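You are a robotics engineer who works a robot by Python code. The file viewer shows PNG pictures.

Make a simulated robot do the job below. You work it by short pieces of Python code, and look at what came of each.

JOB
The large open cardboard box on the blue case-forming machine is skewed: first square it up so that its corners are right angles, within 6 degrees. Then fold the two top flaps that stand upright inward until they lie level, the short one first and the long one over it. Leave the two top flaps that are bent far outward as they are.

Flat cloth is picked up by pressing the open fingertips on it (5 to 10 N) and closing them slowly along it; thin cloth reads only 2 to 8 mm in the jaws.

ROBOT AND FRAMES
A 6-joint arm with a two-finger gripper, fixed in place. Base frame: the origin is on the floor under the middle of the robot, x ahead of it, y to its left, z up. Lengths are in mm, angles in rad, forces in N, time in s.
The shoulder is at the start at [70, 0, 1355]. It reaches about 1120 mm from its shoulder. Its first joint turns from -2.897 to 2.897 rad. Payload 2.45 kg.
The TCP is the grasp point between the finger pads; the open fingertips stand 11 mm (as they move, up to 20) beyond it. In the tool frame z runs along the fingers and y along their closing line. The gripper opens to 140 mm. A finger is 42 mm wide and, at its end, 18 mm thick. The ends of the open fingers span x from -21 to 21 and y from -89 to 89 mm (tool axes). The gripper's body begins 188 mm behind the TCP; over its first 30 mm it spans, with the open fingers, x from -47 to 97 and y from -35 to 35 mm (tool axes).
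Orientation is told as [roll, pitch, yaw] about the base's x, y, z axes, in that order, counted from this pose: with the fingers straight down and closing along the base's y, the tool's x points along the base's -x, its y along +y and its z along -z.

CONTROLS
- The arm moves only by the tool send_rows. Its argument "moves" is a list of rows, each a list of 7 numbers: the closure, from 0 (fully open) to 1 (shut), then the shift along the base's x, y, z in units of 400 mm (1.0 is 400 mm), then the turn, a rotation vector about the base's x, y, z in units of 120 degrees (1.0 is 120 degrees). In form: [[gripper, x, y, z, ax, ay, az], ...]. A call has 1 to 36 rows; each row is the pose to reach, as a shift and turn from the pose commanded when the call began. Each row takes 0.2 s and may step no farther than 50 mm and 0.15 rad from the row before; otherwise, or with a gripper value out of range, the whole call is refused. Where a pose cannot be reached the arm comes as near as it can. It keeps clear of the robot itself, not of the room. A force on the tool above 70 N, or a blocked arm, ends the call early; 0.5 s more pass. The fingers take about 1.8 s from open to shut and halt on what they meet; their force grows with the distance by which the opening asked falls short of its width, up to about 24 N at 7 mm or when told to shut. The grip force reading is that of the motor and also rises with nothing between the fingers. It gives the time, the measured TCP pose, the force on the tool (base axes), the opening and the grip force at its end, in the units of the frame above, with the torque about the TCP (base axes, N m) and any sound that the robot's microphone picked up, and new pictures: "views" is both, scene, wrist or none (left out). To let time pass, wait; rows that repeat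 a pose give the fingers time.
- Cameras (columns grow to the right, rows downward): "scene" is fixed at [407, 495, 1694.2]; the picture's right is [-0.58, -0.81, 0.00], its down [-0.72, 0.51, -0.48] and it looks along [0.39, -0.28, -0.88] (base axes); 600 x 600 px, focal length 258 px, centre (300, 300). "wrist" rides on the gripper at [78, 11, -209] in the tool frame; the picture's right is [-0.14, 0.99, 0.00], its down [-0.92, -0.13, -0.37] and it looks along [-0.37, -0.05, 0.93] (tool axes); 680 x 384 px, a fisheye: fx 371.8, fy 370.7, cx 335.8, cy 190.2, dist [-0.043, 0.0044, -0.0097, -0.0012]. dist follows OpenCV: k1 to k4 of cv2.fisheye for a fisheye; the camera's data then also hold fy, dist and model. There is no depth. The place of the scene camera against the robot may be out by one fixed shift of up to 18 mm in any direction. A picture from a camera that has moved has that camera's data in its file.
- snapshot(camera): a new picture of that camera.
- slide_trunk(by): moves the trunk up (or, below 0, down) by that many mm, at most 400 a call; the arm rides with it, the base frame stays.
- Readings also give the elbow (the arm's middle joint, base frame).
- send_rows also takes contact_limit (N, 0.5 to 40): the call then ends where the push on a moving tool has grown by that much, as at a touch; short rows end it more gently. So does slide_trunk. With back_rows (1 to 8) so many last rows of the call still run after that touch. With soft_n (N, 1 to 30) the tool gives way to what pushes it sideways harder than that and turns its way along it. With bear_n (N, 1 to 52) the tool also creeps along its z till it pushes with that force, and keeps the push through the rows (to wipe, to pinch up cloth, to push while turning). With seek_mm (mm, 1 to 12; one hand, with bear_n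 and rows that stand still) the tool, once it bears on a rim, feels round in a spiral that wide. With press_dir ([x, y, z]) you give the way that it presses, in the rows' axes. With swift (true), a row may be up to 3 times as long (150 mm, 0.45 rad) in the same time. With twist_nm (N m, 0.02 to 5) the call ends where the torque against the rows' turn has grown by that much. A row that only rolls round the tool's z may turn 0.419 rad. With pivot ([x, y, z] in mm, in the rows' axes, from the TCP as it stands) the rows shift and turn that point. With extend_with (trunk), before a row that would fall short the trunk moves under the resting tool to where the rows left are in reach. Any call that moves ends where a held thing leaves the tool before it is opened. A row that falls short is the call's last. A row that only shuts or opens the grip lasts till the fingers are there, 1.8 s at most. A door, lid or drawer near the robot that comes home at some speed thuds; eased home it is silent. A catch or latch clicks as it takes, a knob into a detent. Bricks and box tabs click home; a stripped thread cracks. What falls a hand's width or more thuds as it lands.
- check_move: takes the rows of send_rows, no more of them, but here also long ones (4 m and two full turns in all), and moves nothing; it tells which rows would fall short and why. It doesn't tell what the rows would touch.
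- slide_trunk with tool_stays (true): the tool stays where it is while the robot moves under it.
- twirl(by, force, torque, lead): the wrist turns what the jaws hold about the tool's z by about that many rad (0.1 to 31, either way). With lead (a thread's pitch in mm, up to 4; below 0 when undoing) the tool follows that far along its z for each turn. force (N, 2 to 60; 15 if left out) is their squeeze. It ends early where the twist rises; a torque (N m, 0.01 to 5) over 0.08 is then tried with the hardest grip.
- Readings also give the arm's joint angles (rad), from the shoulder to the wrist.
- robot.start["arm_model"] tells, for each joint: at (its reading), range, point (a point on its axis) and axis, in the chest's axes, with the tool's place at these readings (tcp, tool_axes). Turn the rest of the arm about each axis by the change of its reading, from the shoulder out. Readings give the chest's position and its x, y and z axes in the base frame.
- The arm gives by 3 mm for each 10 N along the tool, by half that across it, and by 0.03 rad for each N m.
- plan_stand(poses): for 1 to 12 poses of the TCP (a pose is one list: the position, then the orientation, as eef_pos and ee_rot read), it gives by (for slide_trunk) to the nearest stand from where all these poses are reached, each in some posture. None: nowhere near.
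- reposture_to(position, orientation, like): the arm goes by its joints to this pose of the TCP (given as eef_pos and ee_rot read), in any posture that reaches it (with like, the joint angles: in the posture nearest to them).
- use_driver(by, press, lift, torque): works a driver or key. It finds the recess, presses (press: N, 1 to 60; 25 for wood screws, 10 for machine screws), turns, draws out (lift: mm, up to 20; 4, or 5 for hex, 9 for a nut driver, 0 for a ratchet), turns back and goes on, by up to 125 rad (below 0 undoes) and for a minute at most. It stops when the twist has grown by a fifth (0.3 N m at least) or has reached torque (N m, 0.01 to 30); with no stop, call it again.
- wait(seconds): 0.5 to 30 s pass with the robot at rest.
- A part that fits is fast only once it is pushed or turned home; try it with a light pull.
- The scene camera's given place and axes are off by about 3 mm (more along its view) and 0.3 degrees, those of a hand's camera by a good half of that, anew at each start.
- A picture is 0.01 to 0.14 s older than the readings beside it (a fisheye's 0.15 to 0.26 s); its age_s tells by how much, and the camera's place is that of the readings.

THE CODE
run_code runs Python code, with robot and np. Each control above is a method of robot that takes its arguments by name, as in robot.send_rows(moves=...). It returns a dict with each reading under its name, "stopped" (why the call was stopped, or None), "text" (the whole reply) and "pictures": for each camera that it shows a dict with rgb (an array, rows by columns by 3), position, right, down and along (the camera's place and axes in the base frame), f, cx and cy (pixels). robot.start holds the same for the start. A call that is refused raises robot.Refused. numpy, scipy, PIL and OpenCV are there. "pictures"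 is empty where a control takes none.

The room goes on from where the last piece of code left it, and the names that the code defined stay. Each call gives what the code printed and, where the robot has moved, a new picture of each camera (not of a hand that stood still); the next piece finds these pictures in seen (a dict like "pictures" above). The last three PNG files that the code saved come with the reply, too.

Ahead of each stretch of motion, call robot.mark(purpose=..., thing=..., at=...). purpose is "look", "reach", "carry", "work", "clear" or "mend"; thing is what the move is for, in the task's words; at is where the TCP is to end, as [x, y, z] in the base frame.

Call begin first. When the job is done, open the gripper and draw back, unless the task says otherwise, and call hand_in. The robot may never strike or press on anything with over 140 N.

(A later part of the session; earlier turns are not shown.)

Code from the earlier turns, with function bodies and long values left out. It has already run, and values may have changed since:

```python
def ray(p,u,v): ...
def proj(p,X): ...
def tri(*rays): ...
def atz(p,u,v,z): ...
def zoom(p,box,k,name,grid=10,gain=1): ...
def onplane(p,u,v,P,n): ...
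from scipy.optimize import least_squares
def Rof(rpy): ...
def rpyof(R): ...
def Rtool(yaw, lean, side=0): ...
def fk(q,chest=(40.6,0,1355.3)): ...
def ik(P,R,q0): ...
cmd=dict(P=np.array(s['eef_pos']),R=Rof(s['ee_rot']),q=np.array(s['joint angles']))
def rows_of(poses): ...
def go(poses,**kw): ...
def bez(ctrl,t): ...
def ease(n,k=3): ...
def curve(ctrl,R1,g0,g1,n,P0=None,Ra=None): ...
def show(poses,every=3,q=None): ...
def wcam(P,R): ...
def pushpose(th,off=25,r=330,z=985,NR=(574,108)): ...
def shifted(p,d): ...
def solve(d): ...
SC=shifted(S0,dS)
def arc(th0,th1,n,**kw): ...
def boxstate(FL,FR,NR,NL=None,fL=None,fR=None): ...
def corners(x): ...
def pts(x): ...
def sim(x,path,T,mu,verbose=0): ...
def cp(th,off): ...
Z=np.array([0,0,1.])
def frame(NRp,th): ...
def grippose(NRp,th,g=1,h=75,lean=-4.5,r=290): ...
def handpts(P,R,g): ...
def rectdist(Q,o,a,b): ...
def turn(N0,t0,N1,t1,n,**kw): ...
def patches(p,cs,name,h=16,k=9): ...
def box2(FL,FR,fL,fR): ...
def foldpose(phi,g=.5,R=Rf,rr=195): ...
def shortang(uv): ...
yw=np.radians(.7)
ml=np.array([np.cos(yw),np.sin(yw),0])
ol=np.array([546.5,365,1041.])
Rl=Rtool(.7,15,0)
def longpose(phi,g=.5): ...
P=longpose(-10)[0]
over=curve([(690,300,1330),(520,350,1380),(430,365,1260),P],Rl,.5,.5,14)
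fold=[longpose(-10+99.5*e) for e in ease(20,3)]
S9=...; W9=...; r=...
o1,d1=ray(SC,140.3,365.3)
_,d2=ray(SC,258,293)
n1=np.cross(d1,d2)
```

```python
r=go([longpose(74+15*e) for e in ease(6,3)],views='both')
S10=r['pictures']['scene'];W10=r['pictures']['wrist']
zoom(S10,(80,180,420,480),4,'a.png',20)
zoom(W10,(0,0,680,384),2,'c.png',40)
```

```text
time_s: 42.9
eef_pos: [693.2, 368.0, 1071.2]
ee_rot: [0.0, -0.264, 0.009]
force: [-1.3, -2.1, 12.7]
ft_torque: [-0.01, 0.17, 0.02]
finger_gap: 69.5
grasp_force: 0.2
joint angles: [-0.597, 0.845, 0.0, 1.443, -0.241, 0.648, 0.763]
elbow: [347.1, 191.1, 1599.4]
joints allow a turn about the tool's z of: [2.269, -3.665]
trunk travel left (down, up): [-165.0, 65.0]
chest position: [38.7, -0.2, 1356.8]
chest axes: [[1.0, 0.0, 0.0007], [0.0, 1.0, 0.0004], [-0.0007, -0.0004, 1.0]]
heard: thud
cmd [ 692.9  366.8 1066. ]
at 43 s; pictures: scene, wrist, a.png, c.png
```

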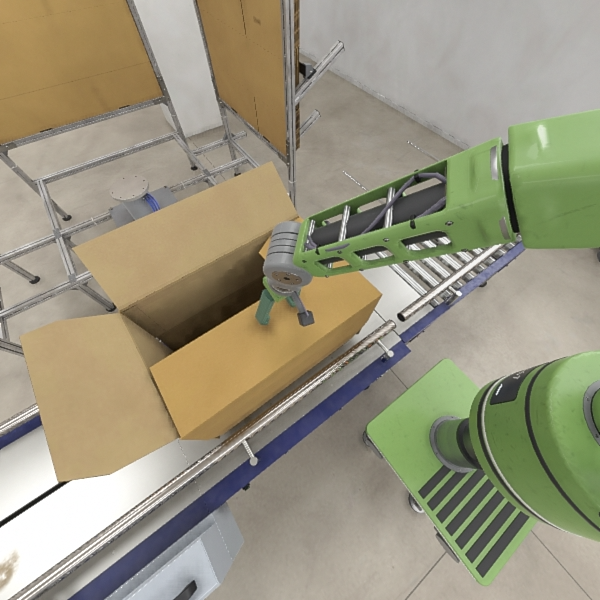

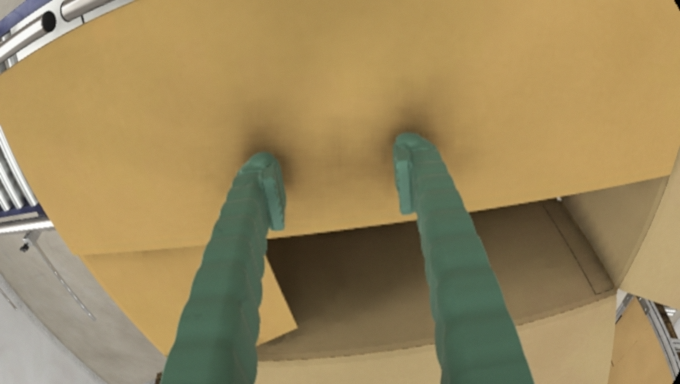

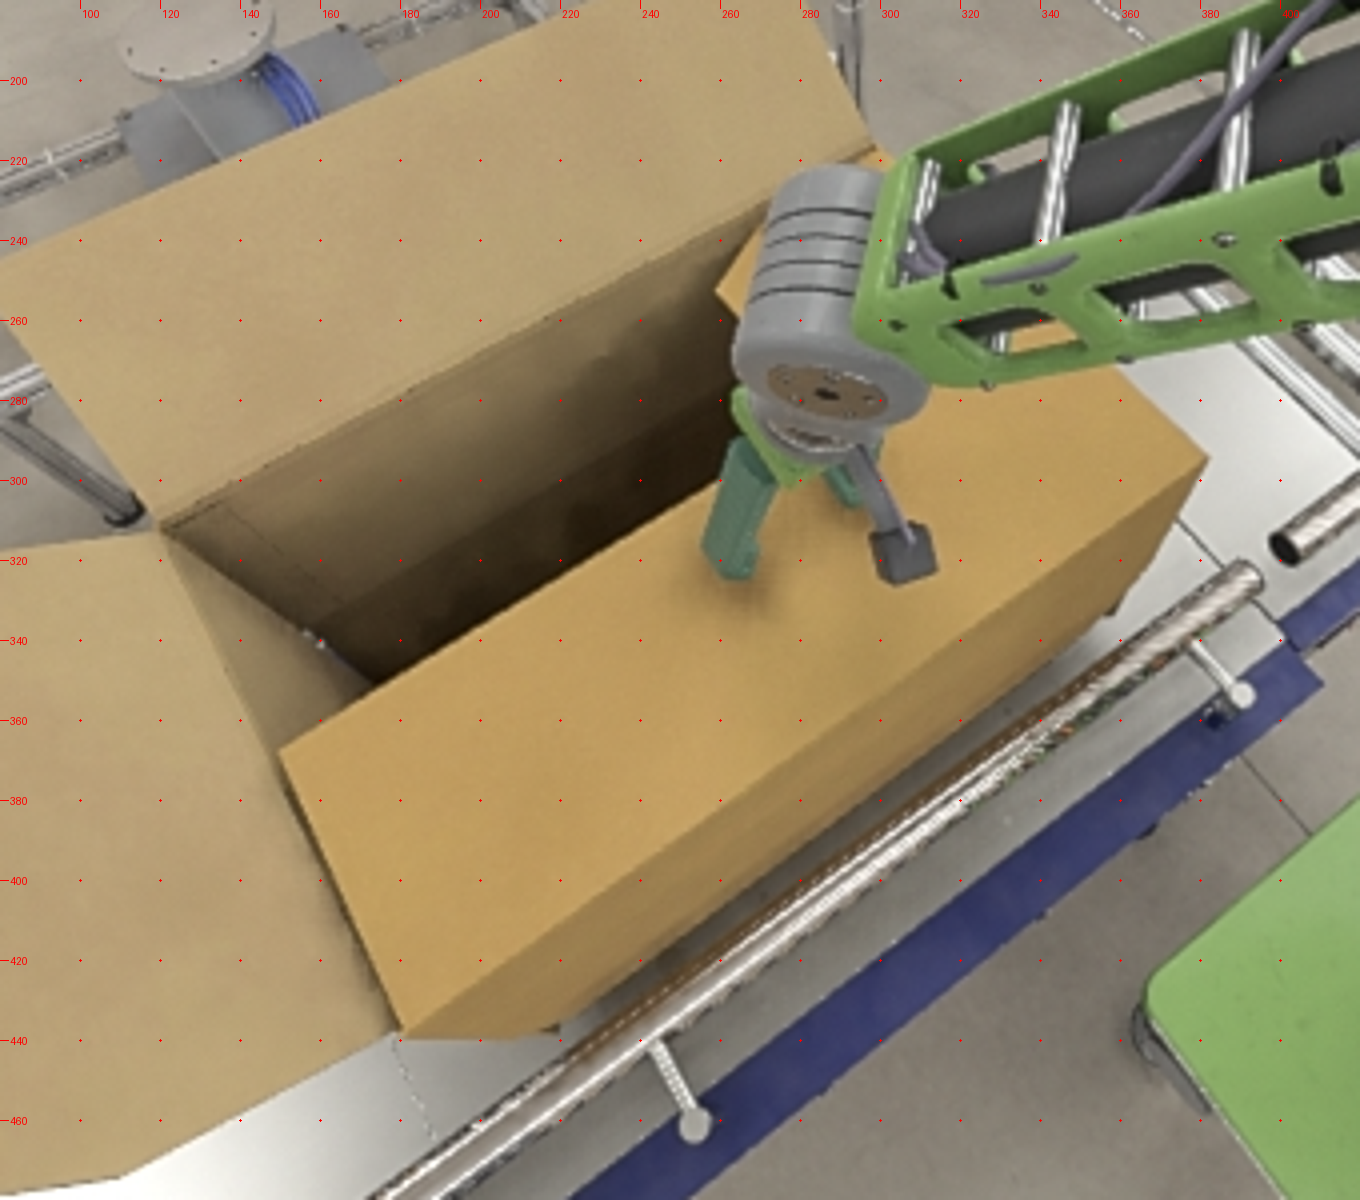

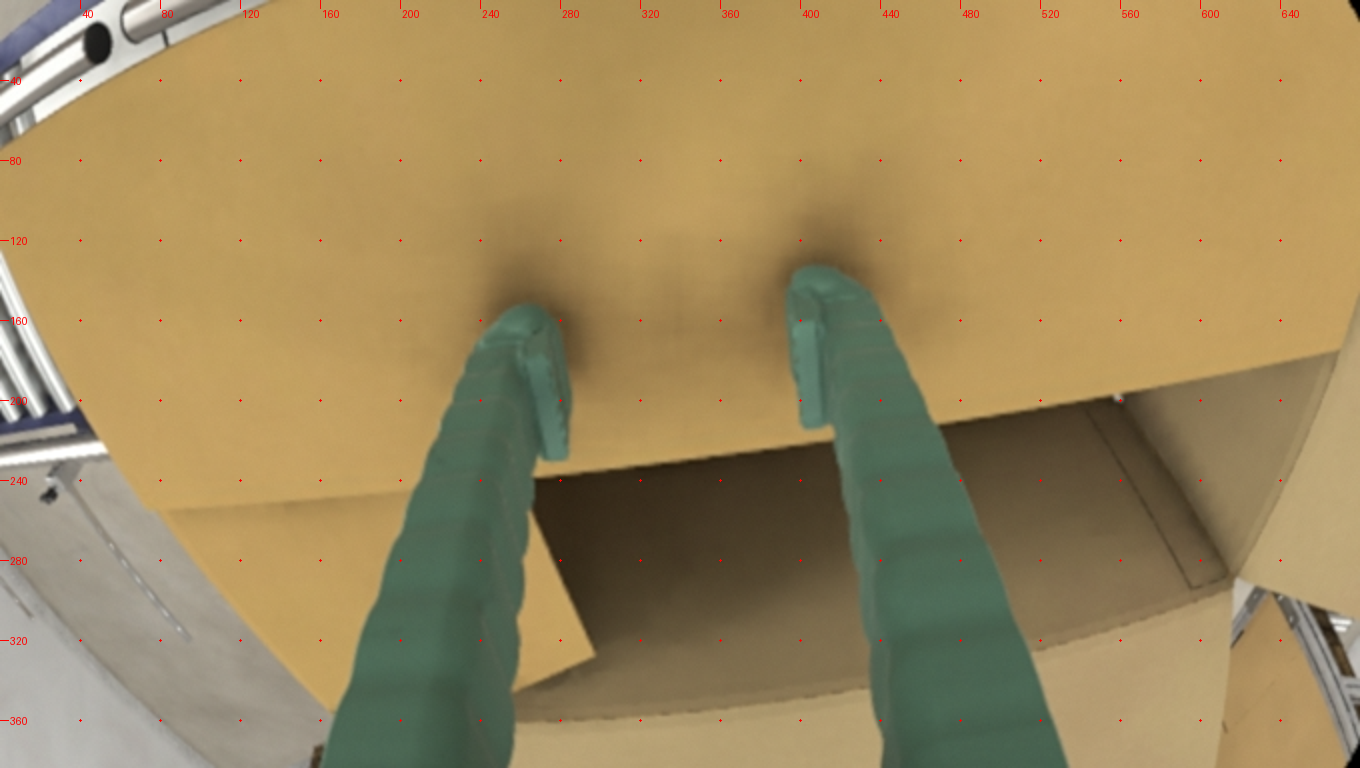

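```python
end=np.array([580,260,1300.])
ps=curve([cmd['P']+[0,0,130],end],Rl,.5,0,11)
ps=[(P,R,.5 if i<2 else max(0,.5-.07*(i-1))) for i,(P,R,g) in enumerate(ps)]
robot.mark(purpose='clear',thing='long top flap',at=end.tolist())
r=go(ps,views='both')
S11=r['pictures']['scene'];W11=r['pictures']['wrist']
zoom(S11,(0,140,420,500),3,'a.png',20)
zoom(W11,(0,0,680,384),2,'c.png',40)
patches(S11,[(120,312),(300,216),(181,437),(382,294),(150,367),(259,252),(335,250),(272,162)],'b.png')
```

```text
time_s: 45.6
eef_pos: [578.3, 260.5, 1299.0]
ee_rot: [0.005, -0.262, 0.012]
force: [-0.5, -0.7, 0.1]
ft_torque: [0.0, 0.0, 0.03]
finger_gap: 139.6
grasp_force: 0.1
joint angles: [-0.545, 0.241, 0.0, 1.808, -0.169, 0.867, 0.625]
elbow: [187.5, 73.7, 1749.7]
joints allow a turn about the tool's z of: [2.269, -3.665]
trunk travel left (down, up): [-165.0, 65.0]
chest position: [39.3, -0.1, 1355.5]
chest axes: [[1.0, 0.0, 0.0], [0.0, 1.0, -0.0001], [0.0, 0.0001, 1.0]]
cmd [ 580.  260. 1300.]
at 46 s; pictures: scene, wrist, a.png, c.png, b.png
```

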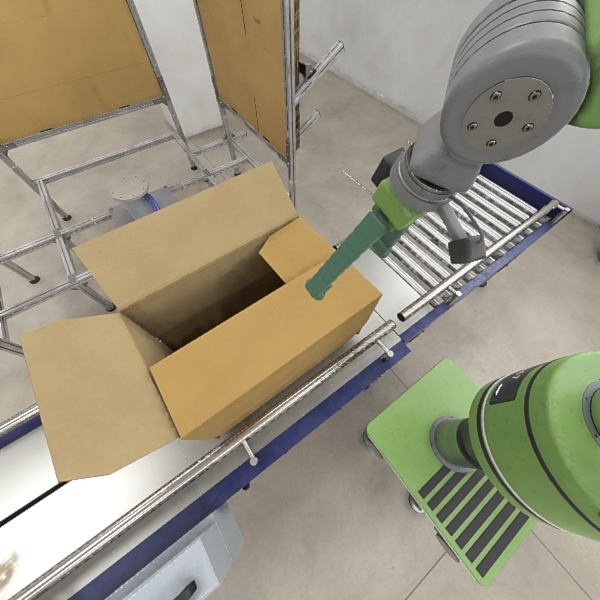

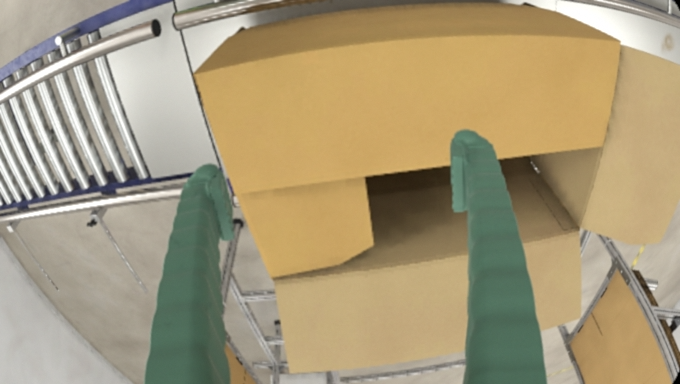

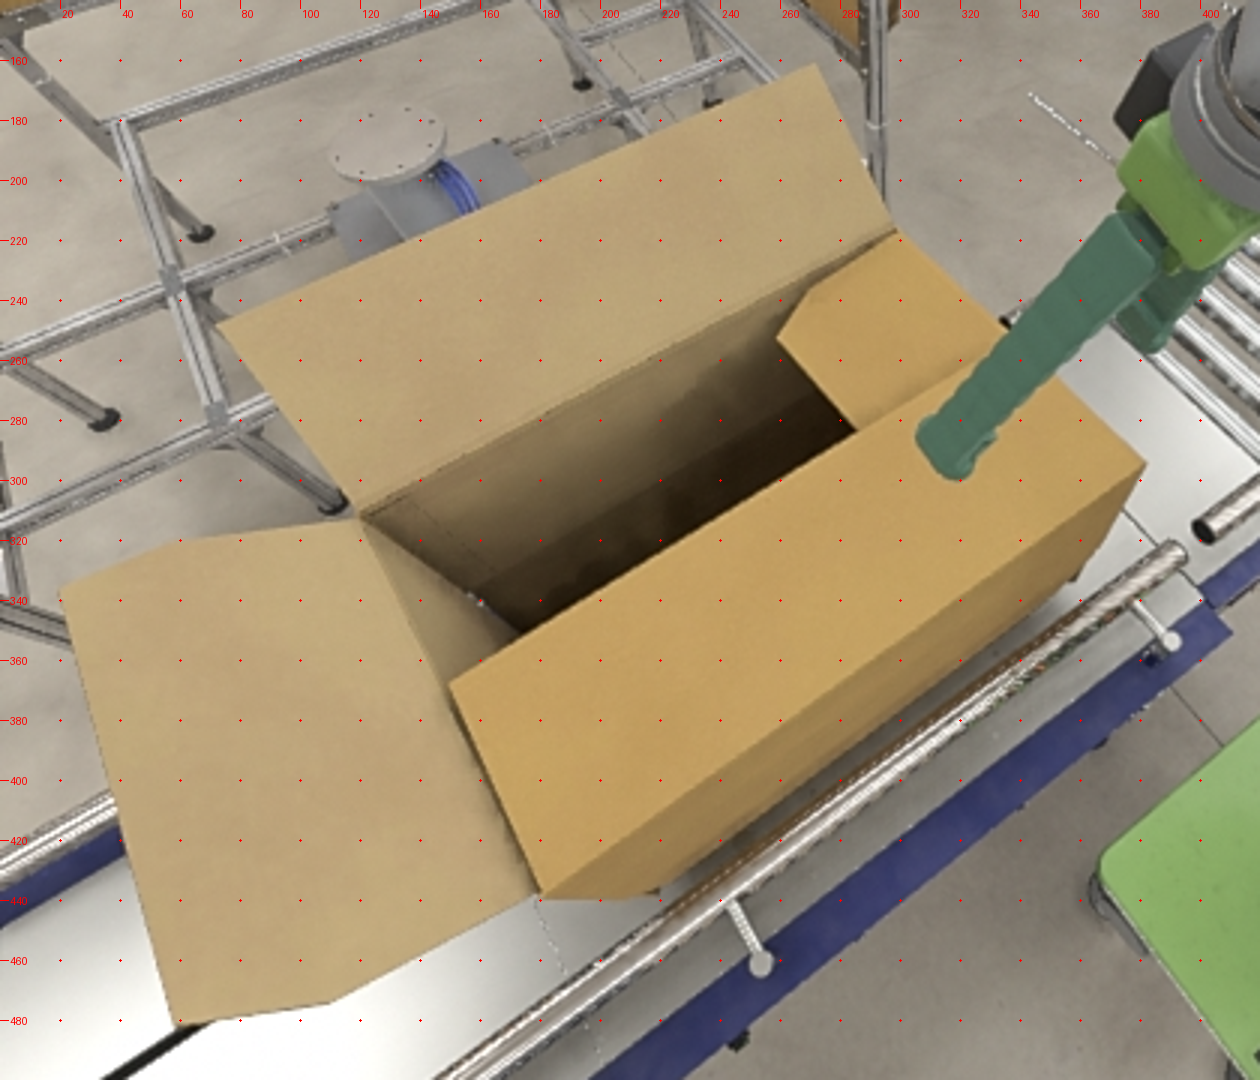

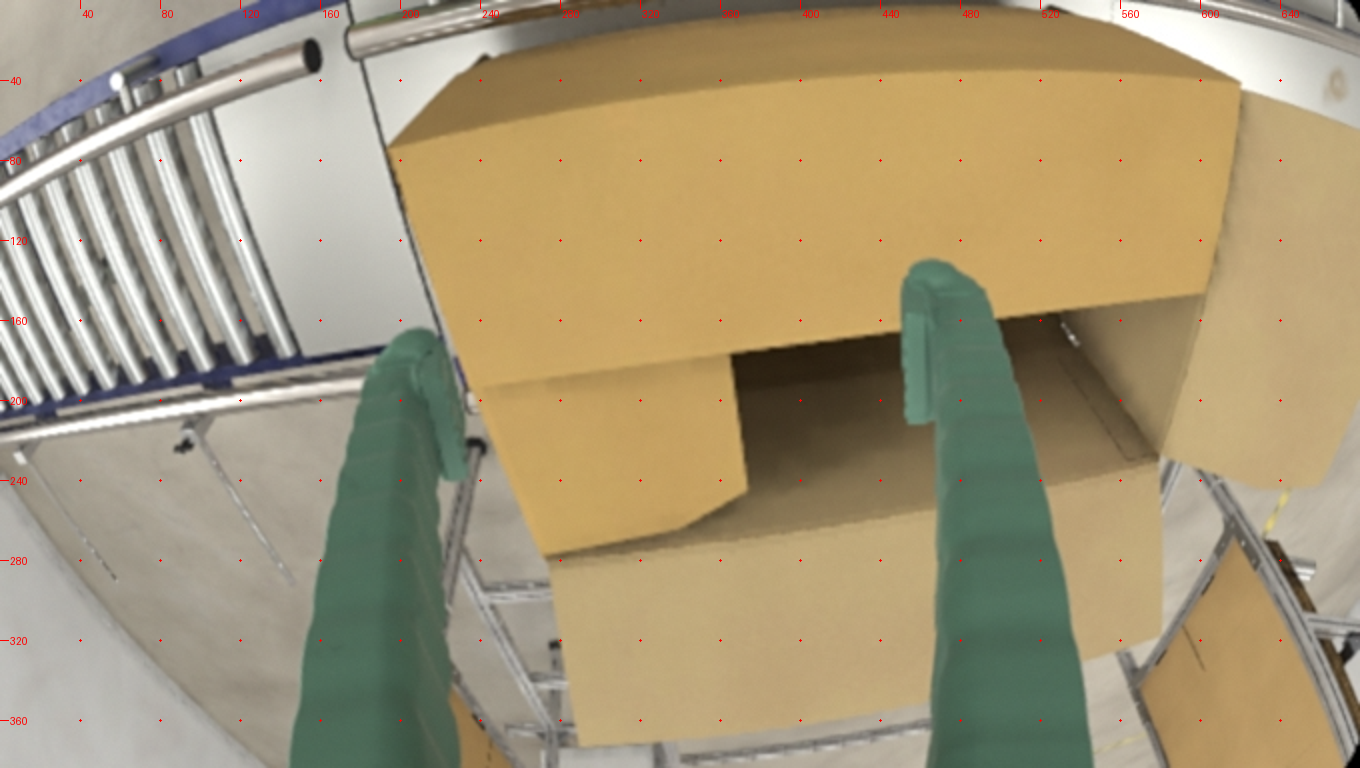

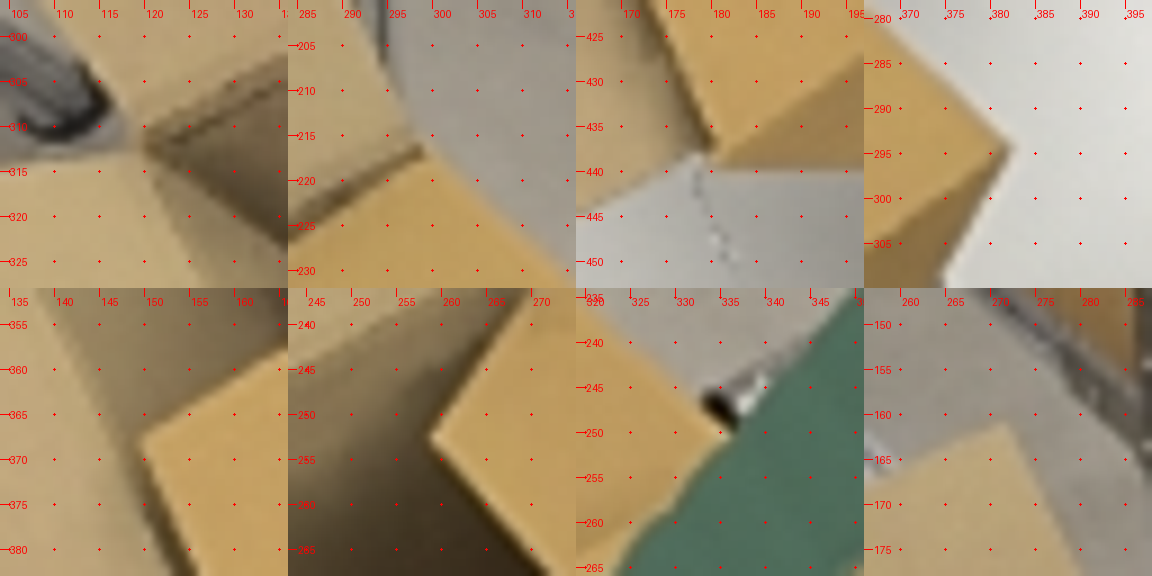

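```python
F={}
for n,ob in dict(FL=[(SC,119.7,312.3),(W11,580.5,229),(W10,617,290)],FR=[(SC,299.3,216.3),(W11,273,278)],NL=[(SC,180,438.7),(W11,620.5,42)],NR=[(SC,382.7,294.3),(W11,194,74.5),(W9,10,74)],
  longL=[(SC,149.3,367.7),(W11,602,146.5),(W10,669,175)],longR=[(W11,236.5,194),(W10,74.5,254.5)],short=[(SC,258.7,252.5),(W11,374,245),(W10,298,327.5)],
  farR=[(SC,271.7,160.7),(W11,289.5,373)],farL=[(SC,71.7,248),(W11,581,317)],leftfar=[(SC,19.7,337.3),(W11,660,243)]).items():
    F[n],e=tri(*[ray(*x) for x in ob]);print(n,F[n],np.array(e))
ks=['NR','FR','FL','NL'];C=[F[k][:2] for k in ks]
for i in range(4):
    a=C[i-1]-C[i];b=C[(i+1)%4]-C[i];print(ks[i],round(np.degrees(np.arccos(a@b/np.linalg.norm(a)/np.linalg.norm(b))),1))
for t,h in[('longL','NL'),('longR','NR'),('short','FR'),('farR','FR'),('leftfar','FL')]: print(t,round(np.degrees(np.arcsin((F[t][2]-F[h][2])/198)),1))
print('far flap at start, same height:',atz(SC,366.5,151,F['farR'][2])-atz(SC,386.9,206,1040),'now',F['farR']-atz(SC,299.3,216.3,1040))
```

```text
FL [ 944.7  729.1 1045.1] [0.5 0.8 0.5]
FR [ 955.7  108.8 1043.8] [1. 1.]
NL [ 555.7  716.6 1043.5] [0.6 0.6]
NR [ 563.5   91.9 1043.9] [0.6 1.3 0.8]
longL [ 746.6  715.1 1046.7] [0.4 1.  0.7]
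longR [ 754.6  100.9 1047.8] [0.3 0.3]
short [ 917.7  298.3 1023.6] [0.3 0.7 0.5]
farR [1107.4  111.2 1167.4] [0.1 0.1]
farL [1096.7  730.1 1168.3] [2.2 2.2]
leftfar [ 907.8  879.1 1167.3] [0.7 0.7]
NR 88.2
FR 91.5
FL 89.2
NL 91.1
longL 0.9
longR 1.1
short -5.9
farR 38.6
leftfar 38.1
far flap at start, same height: [147.3   2.3 127.4] now [147.4   5.6 127.4]
at 46 s; pictures: none, as the robot has not moved
```

```python
patches([W11,W11,W11,W11,S11,S11,S9,S10],[(275,276),(342,263),(373,245),(366,178),(269,237),(259,252),(259,252),(259,252)],'b.png')
```

```text
at 46 s; pictures: b.png
```

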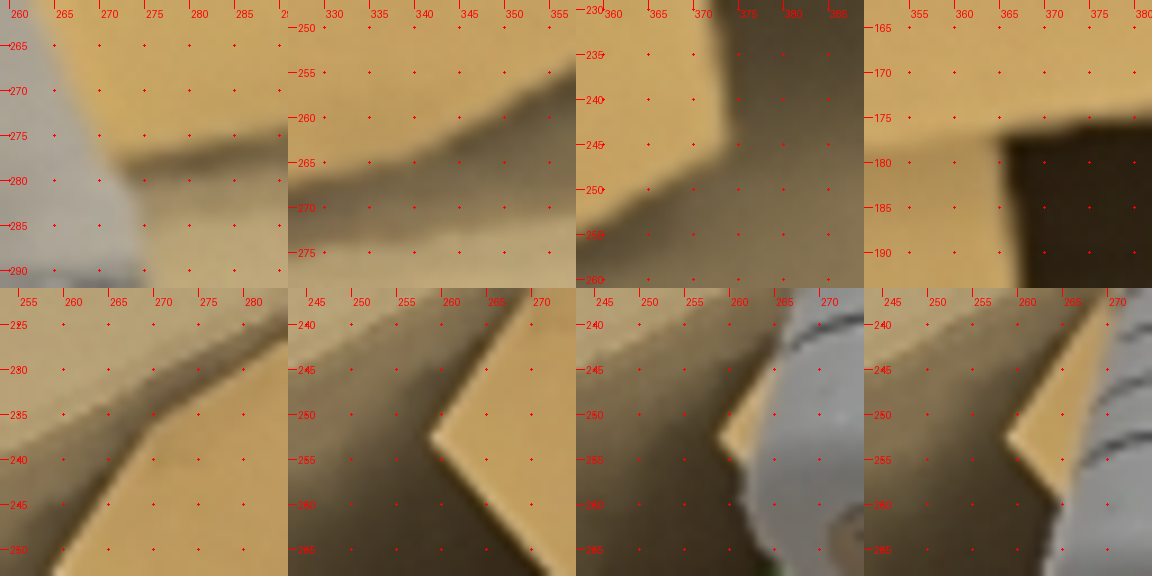

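```python
Q=[tri(ray(SC,*a),ray(W11,*b))[0] for a,b in[((299.7,217.2),(271.5,277.8)),((269.8,236.2),(340,264.7)),((258.6,252.5),(374,245.3))]]
print(Q,np.degrees(np.arctan2(Q[2][2]-Q[0][2],Q[2][1]-Q[0][1])))
Q=[tri(ray(W10,*a),ray(W11,*b))[0] for a,b in[((298,327.5),(374,245.3)),((617,290),(580.5,229))]];print(Q)
```

```text
[array([ 955.8,  106.6, 1041. ]), array([ 951.3,  233.8, 1029.6]), array([ 919.9,  298.1, 1021.3])] -5.875288468594479
[array([ 917.7,  298.2, 1023.9]), array([ 947.1,  731.6, 1043.2])]
at 46 s; pictures: none, as the robot has not moved
```

Request:
hand_in()

```text
Handed in.
```

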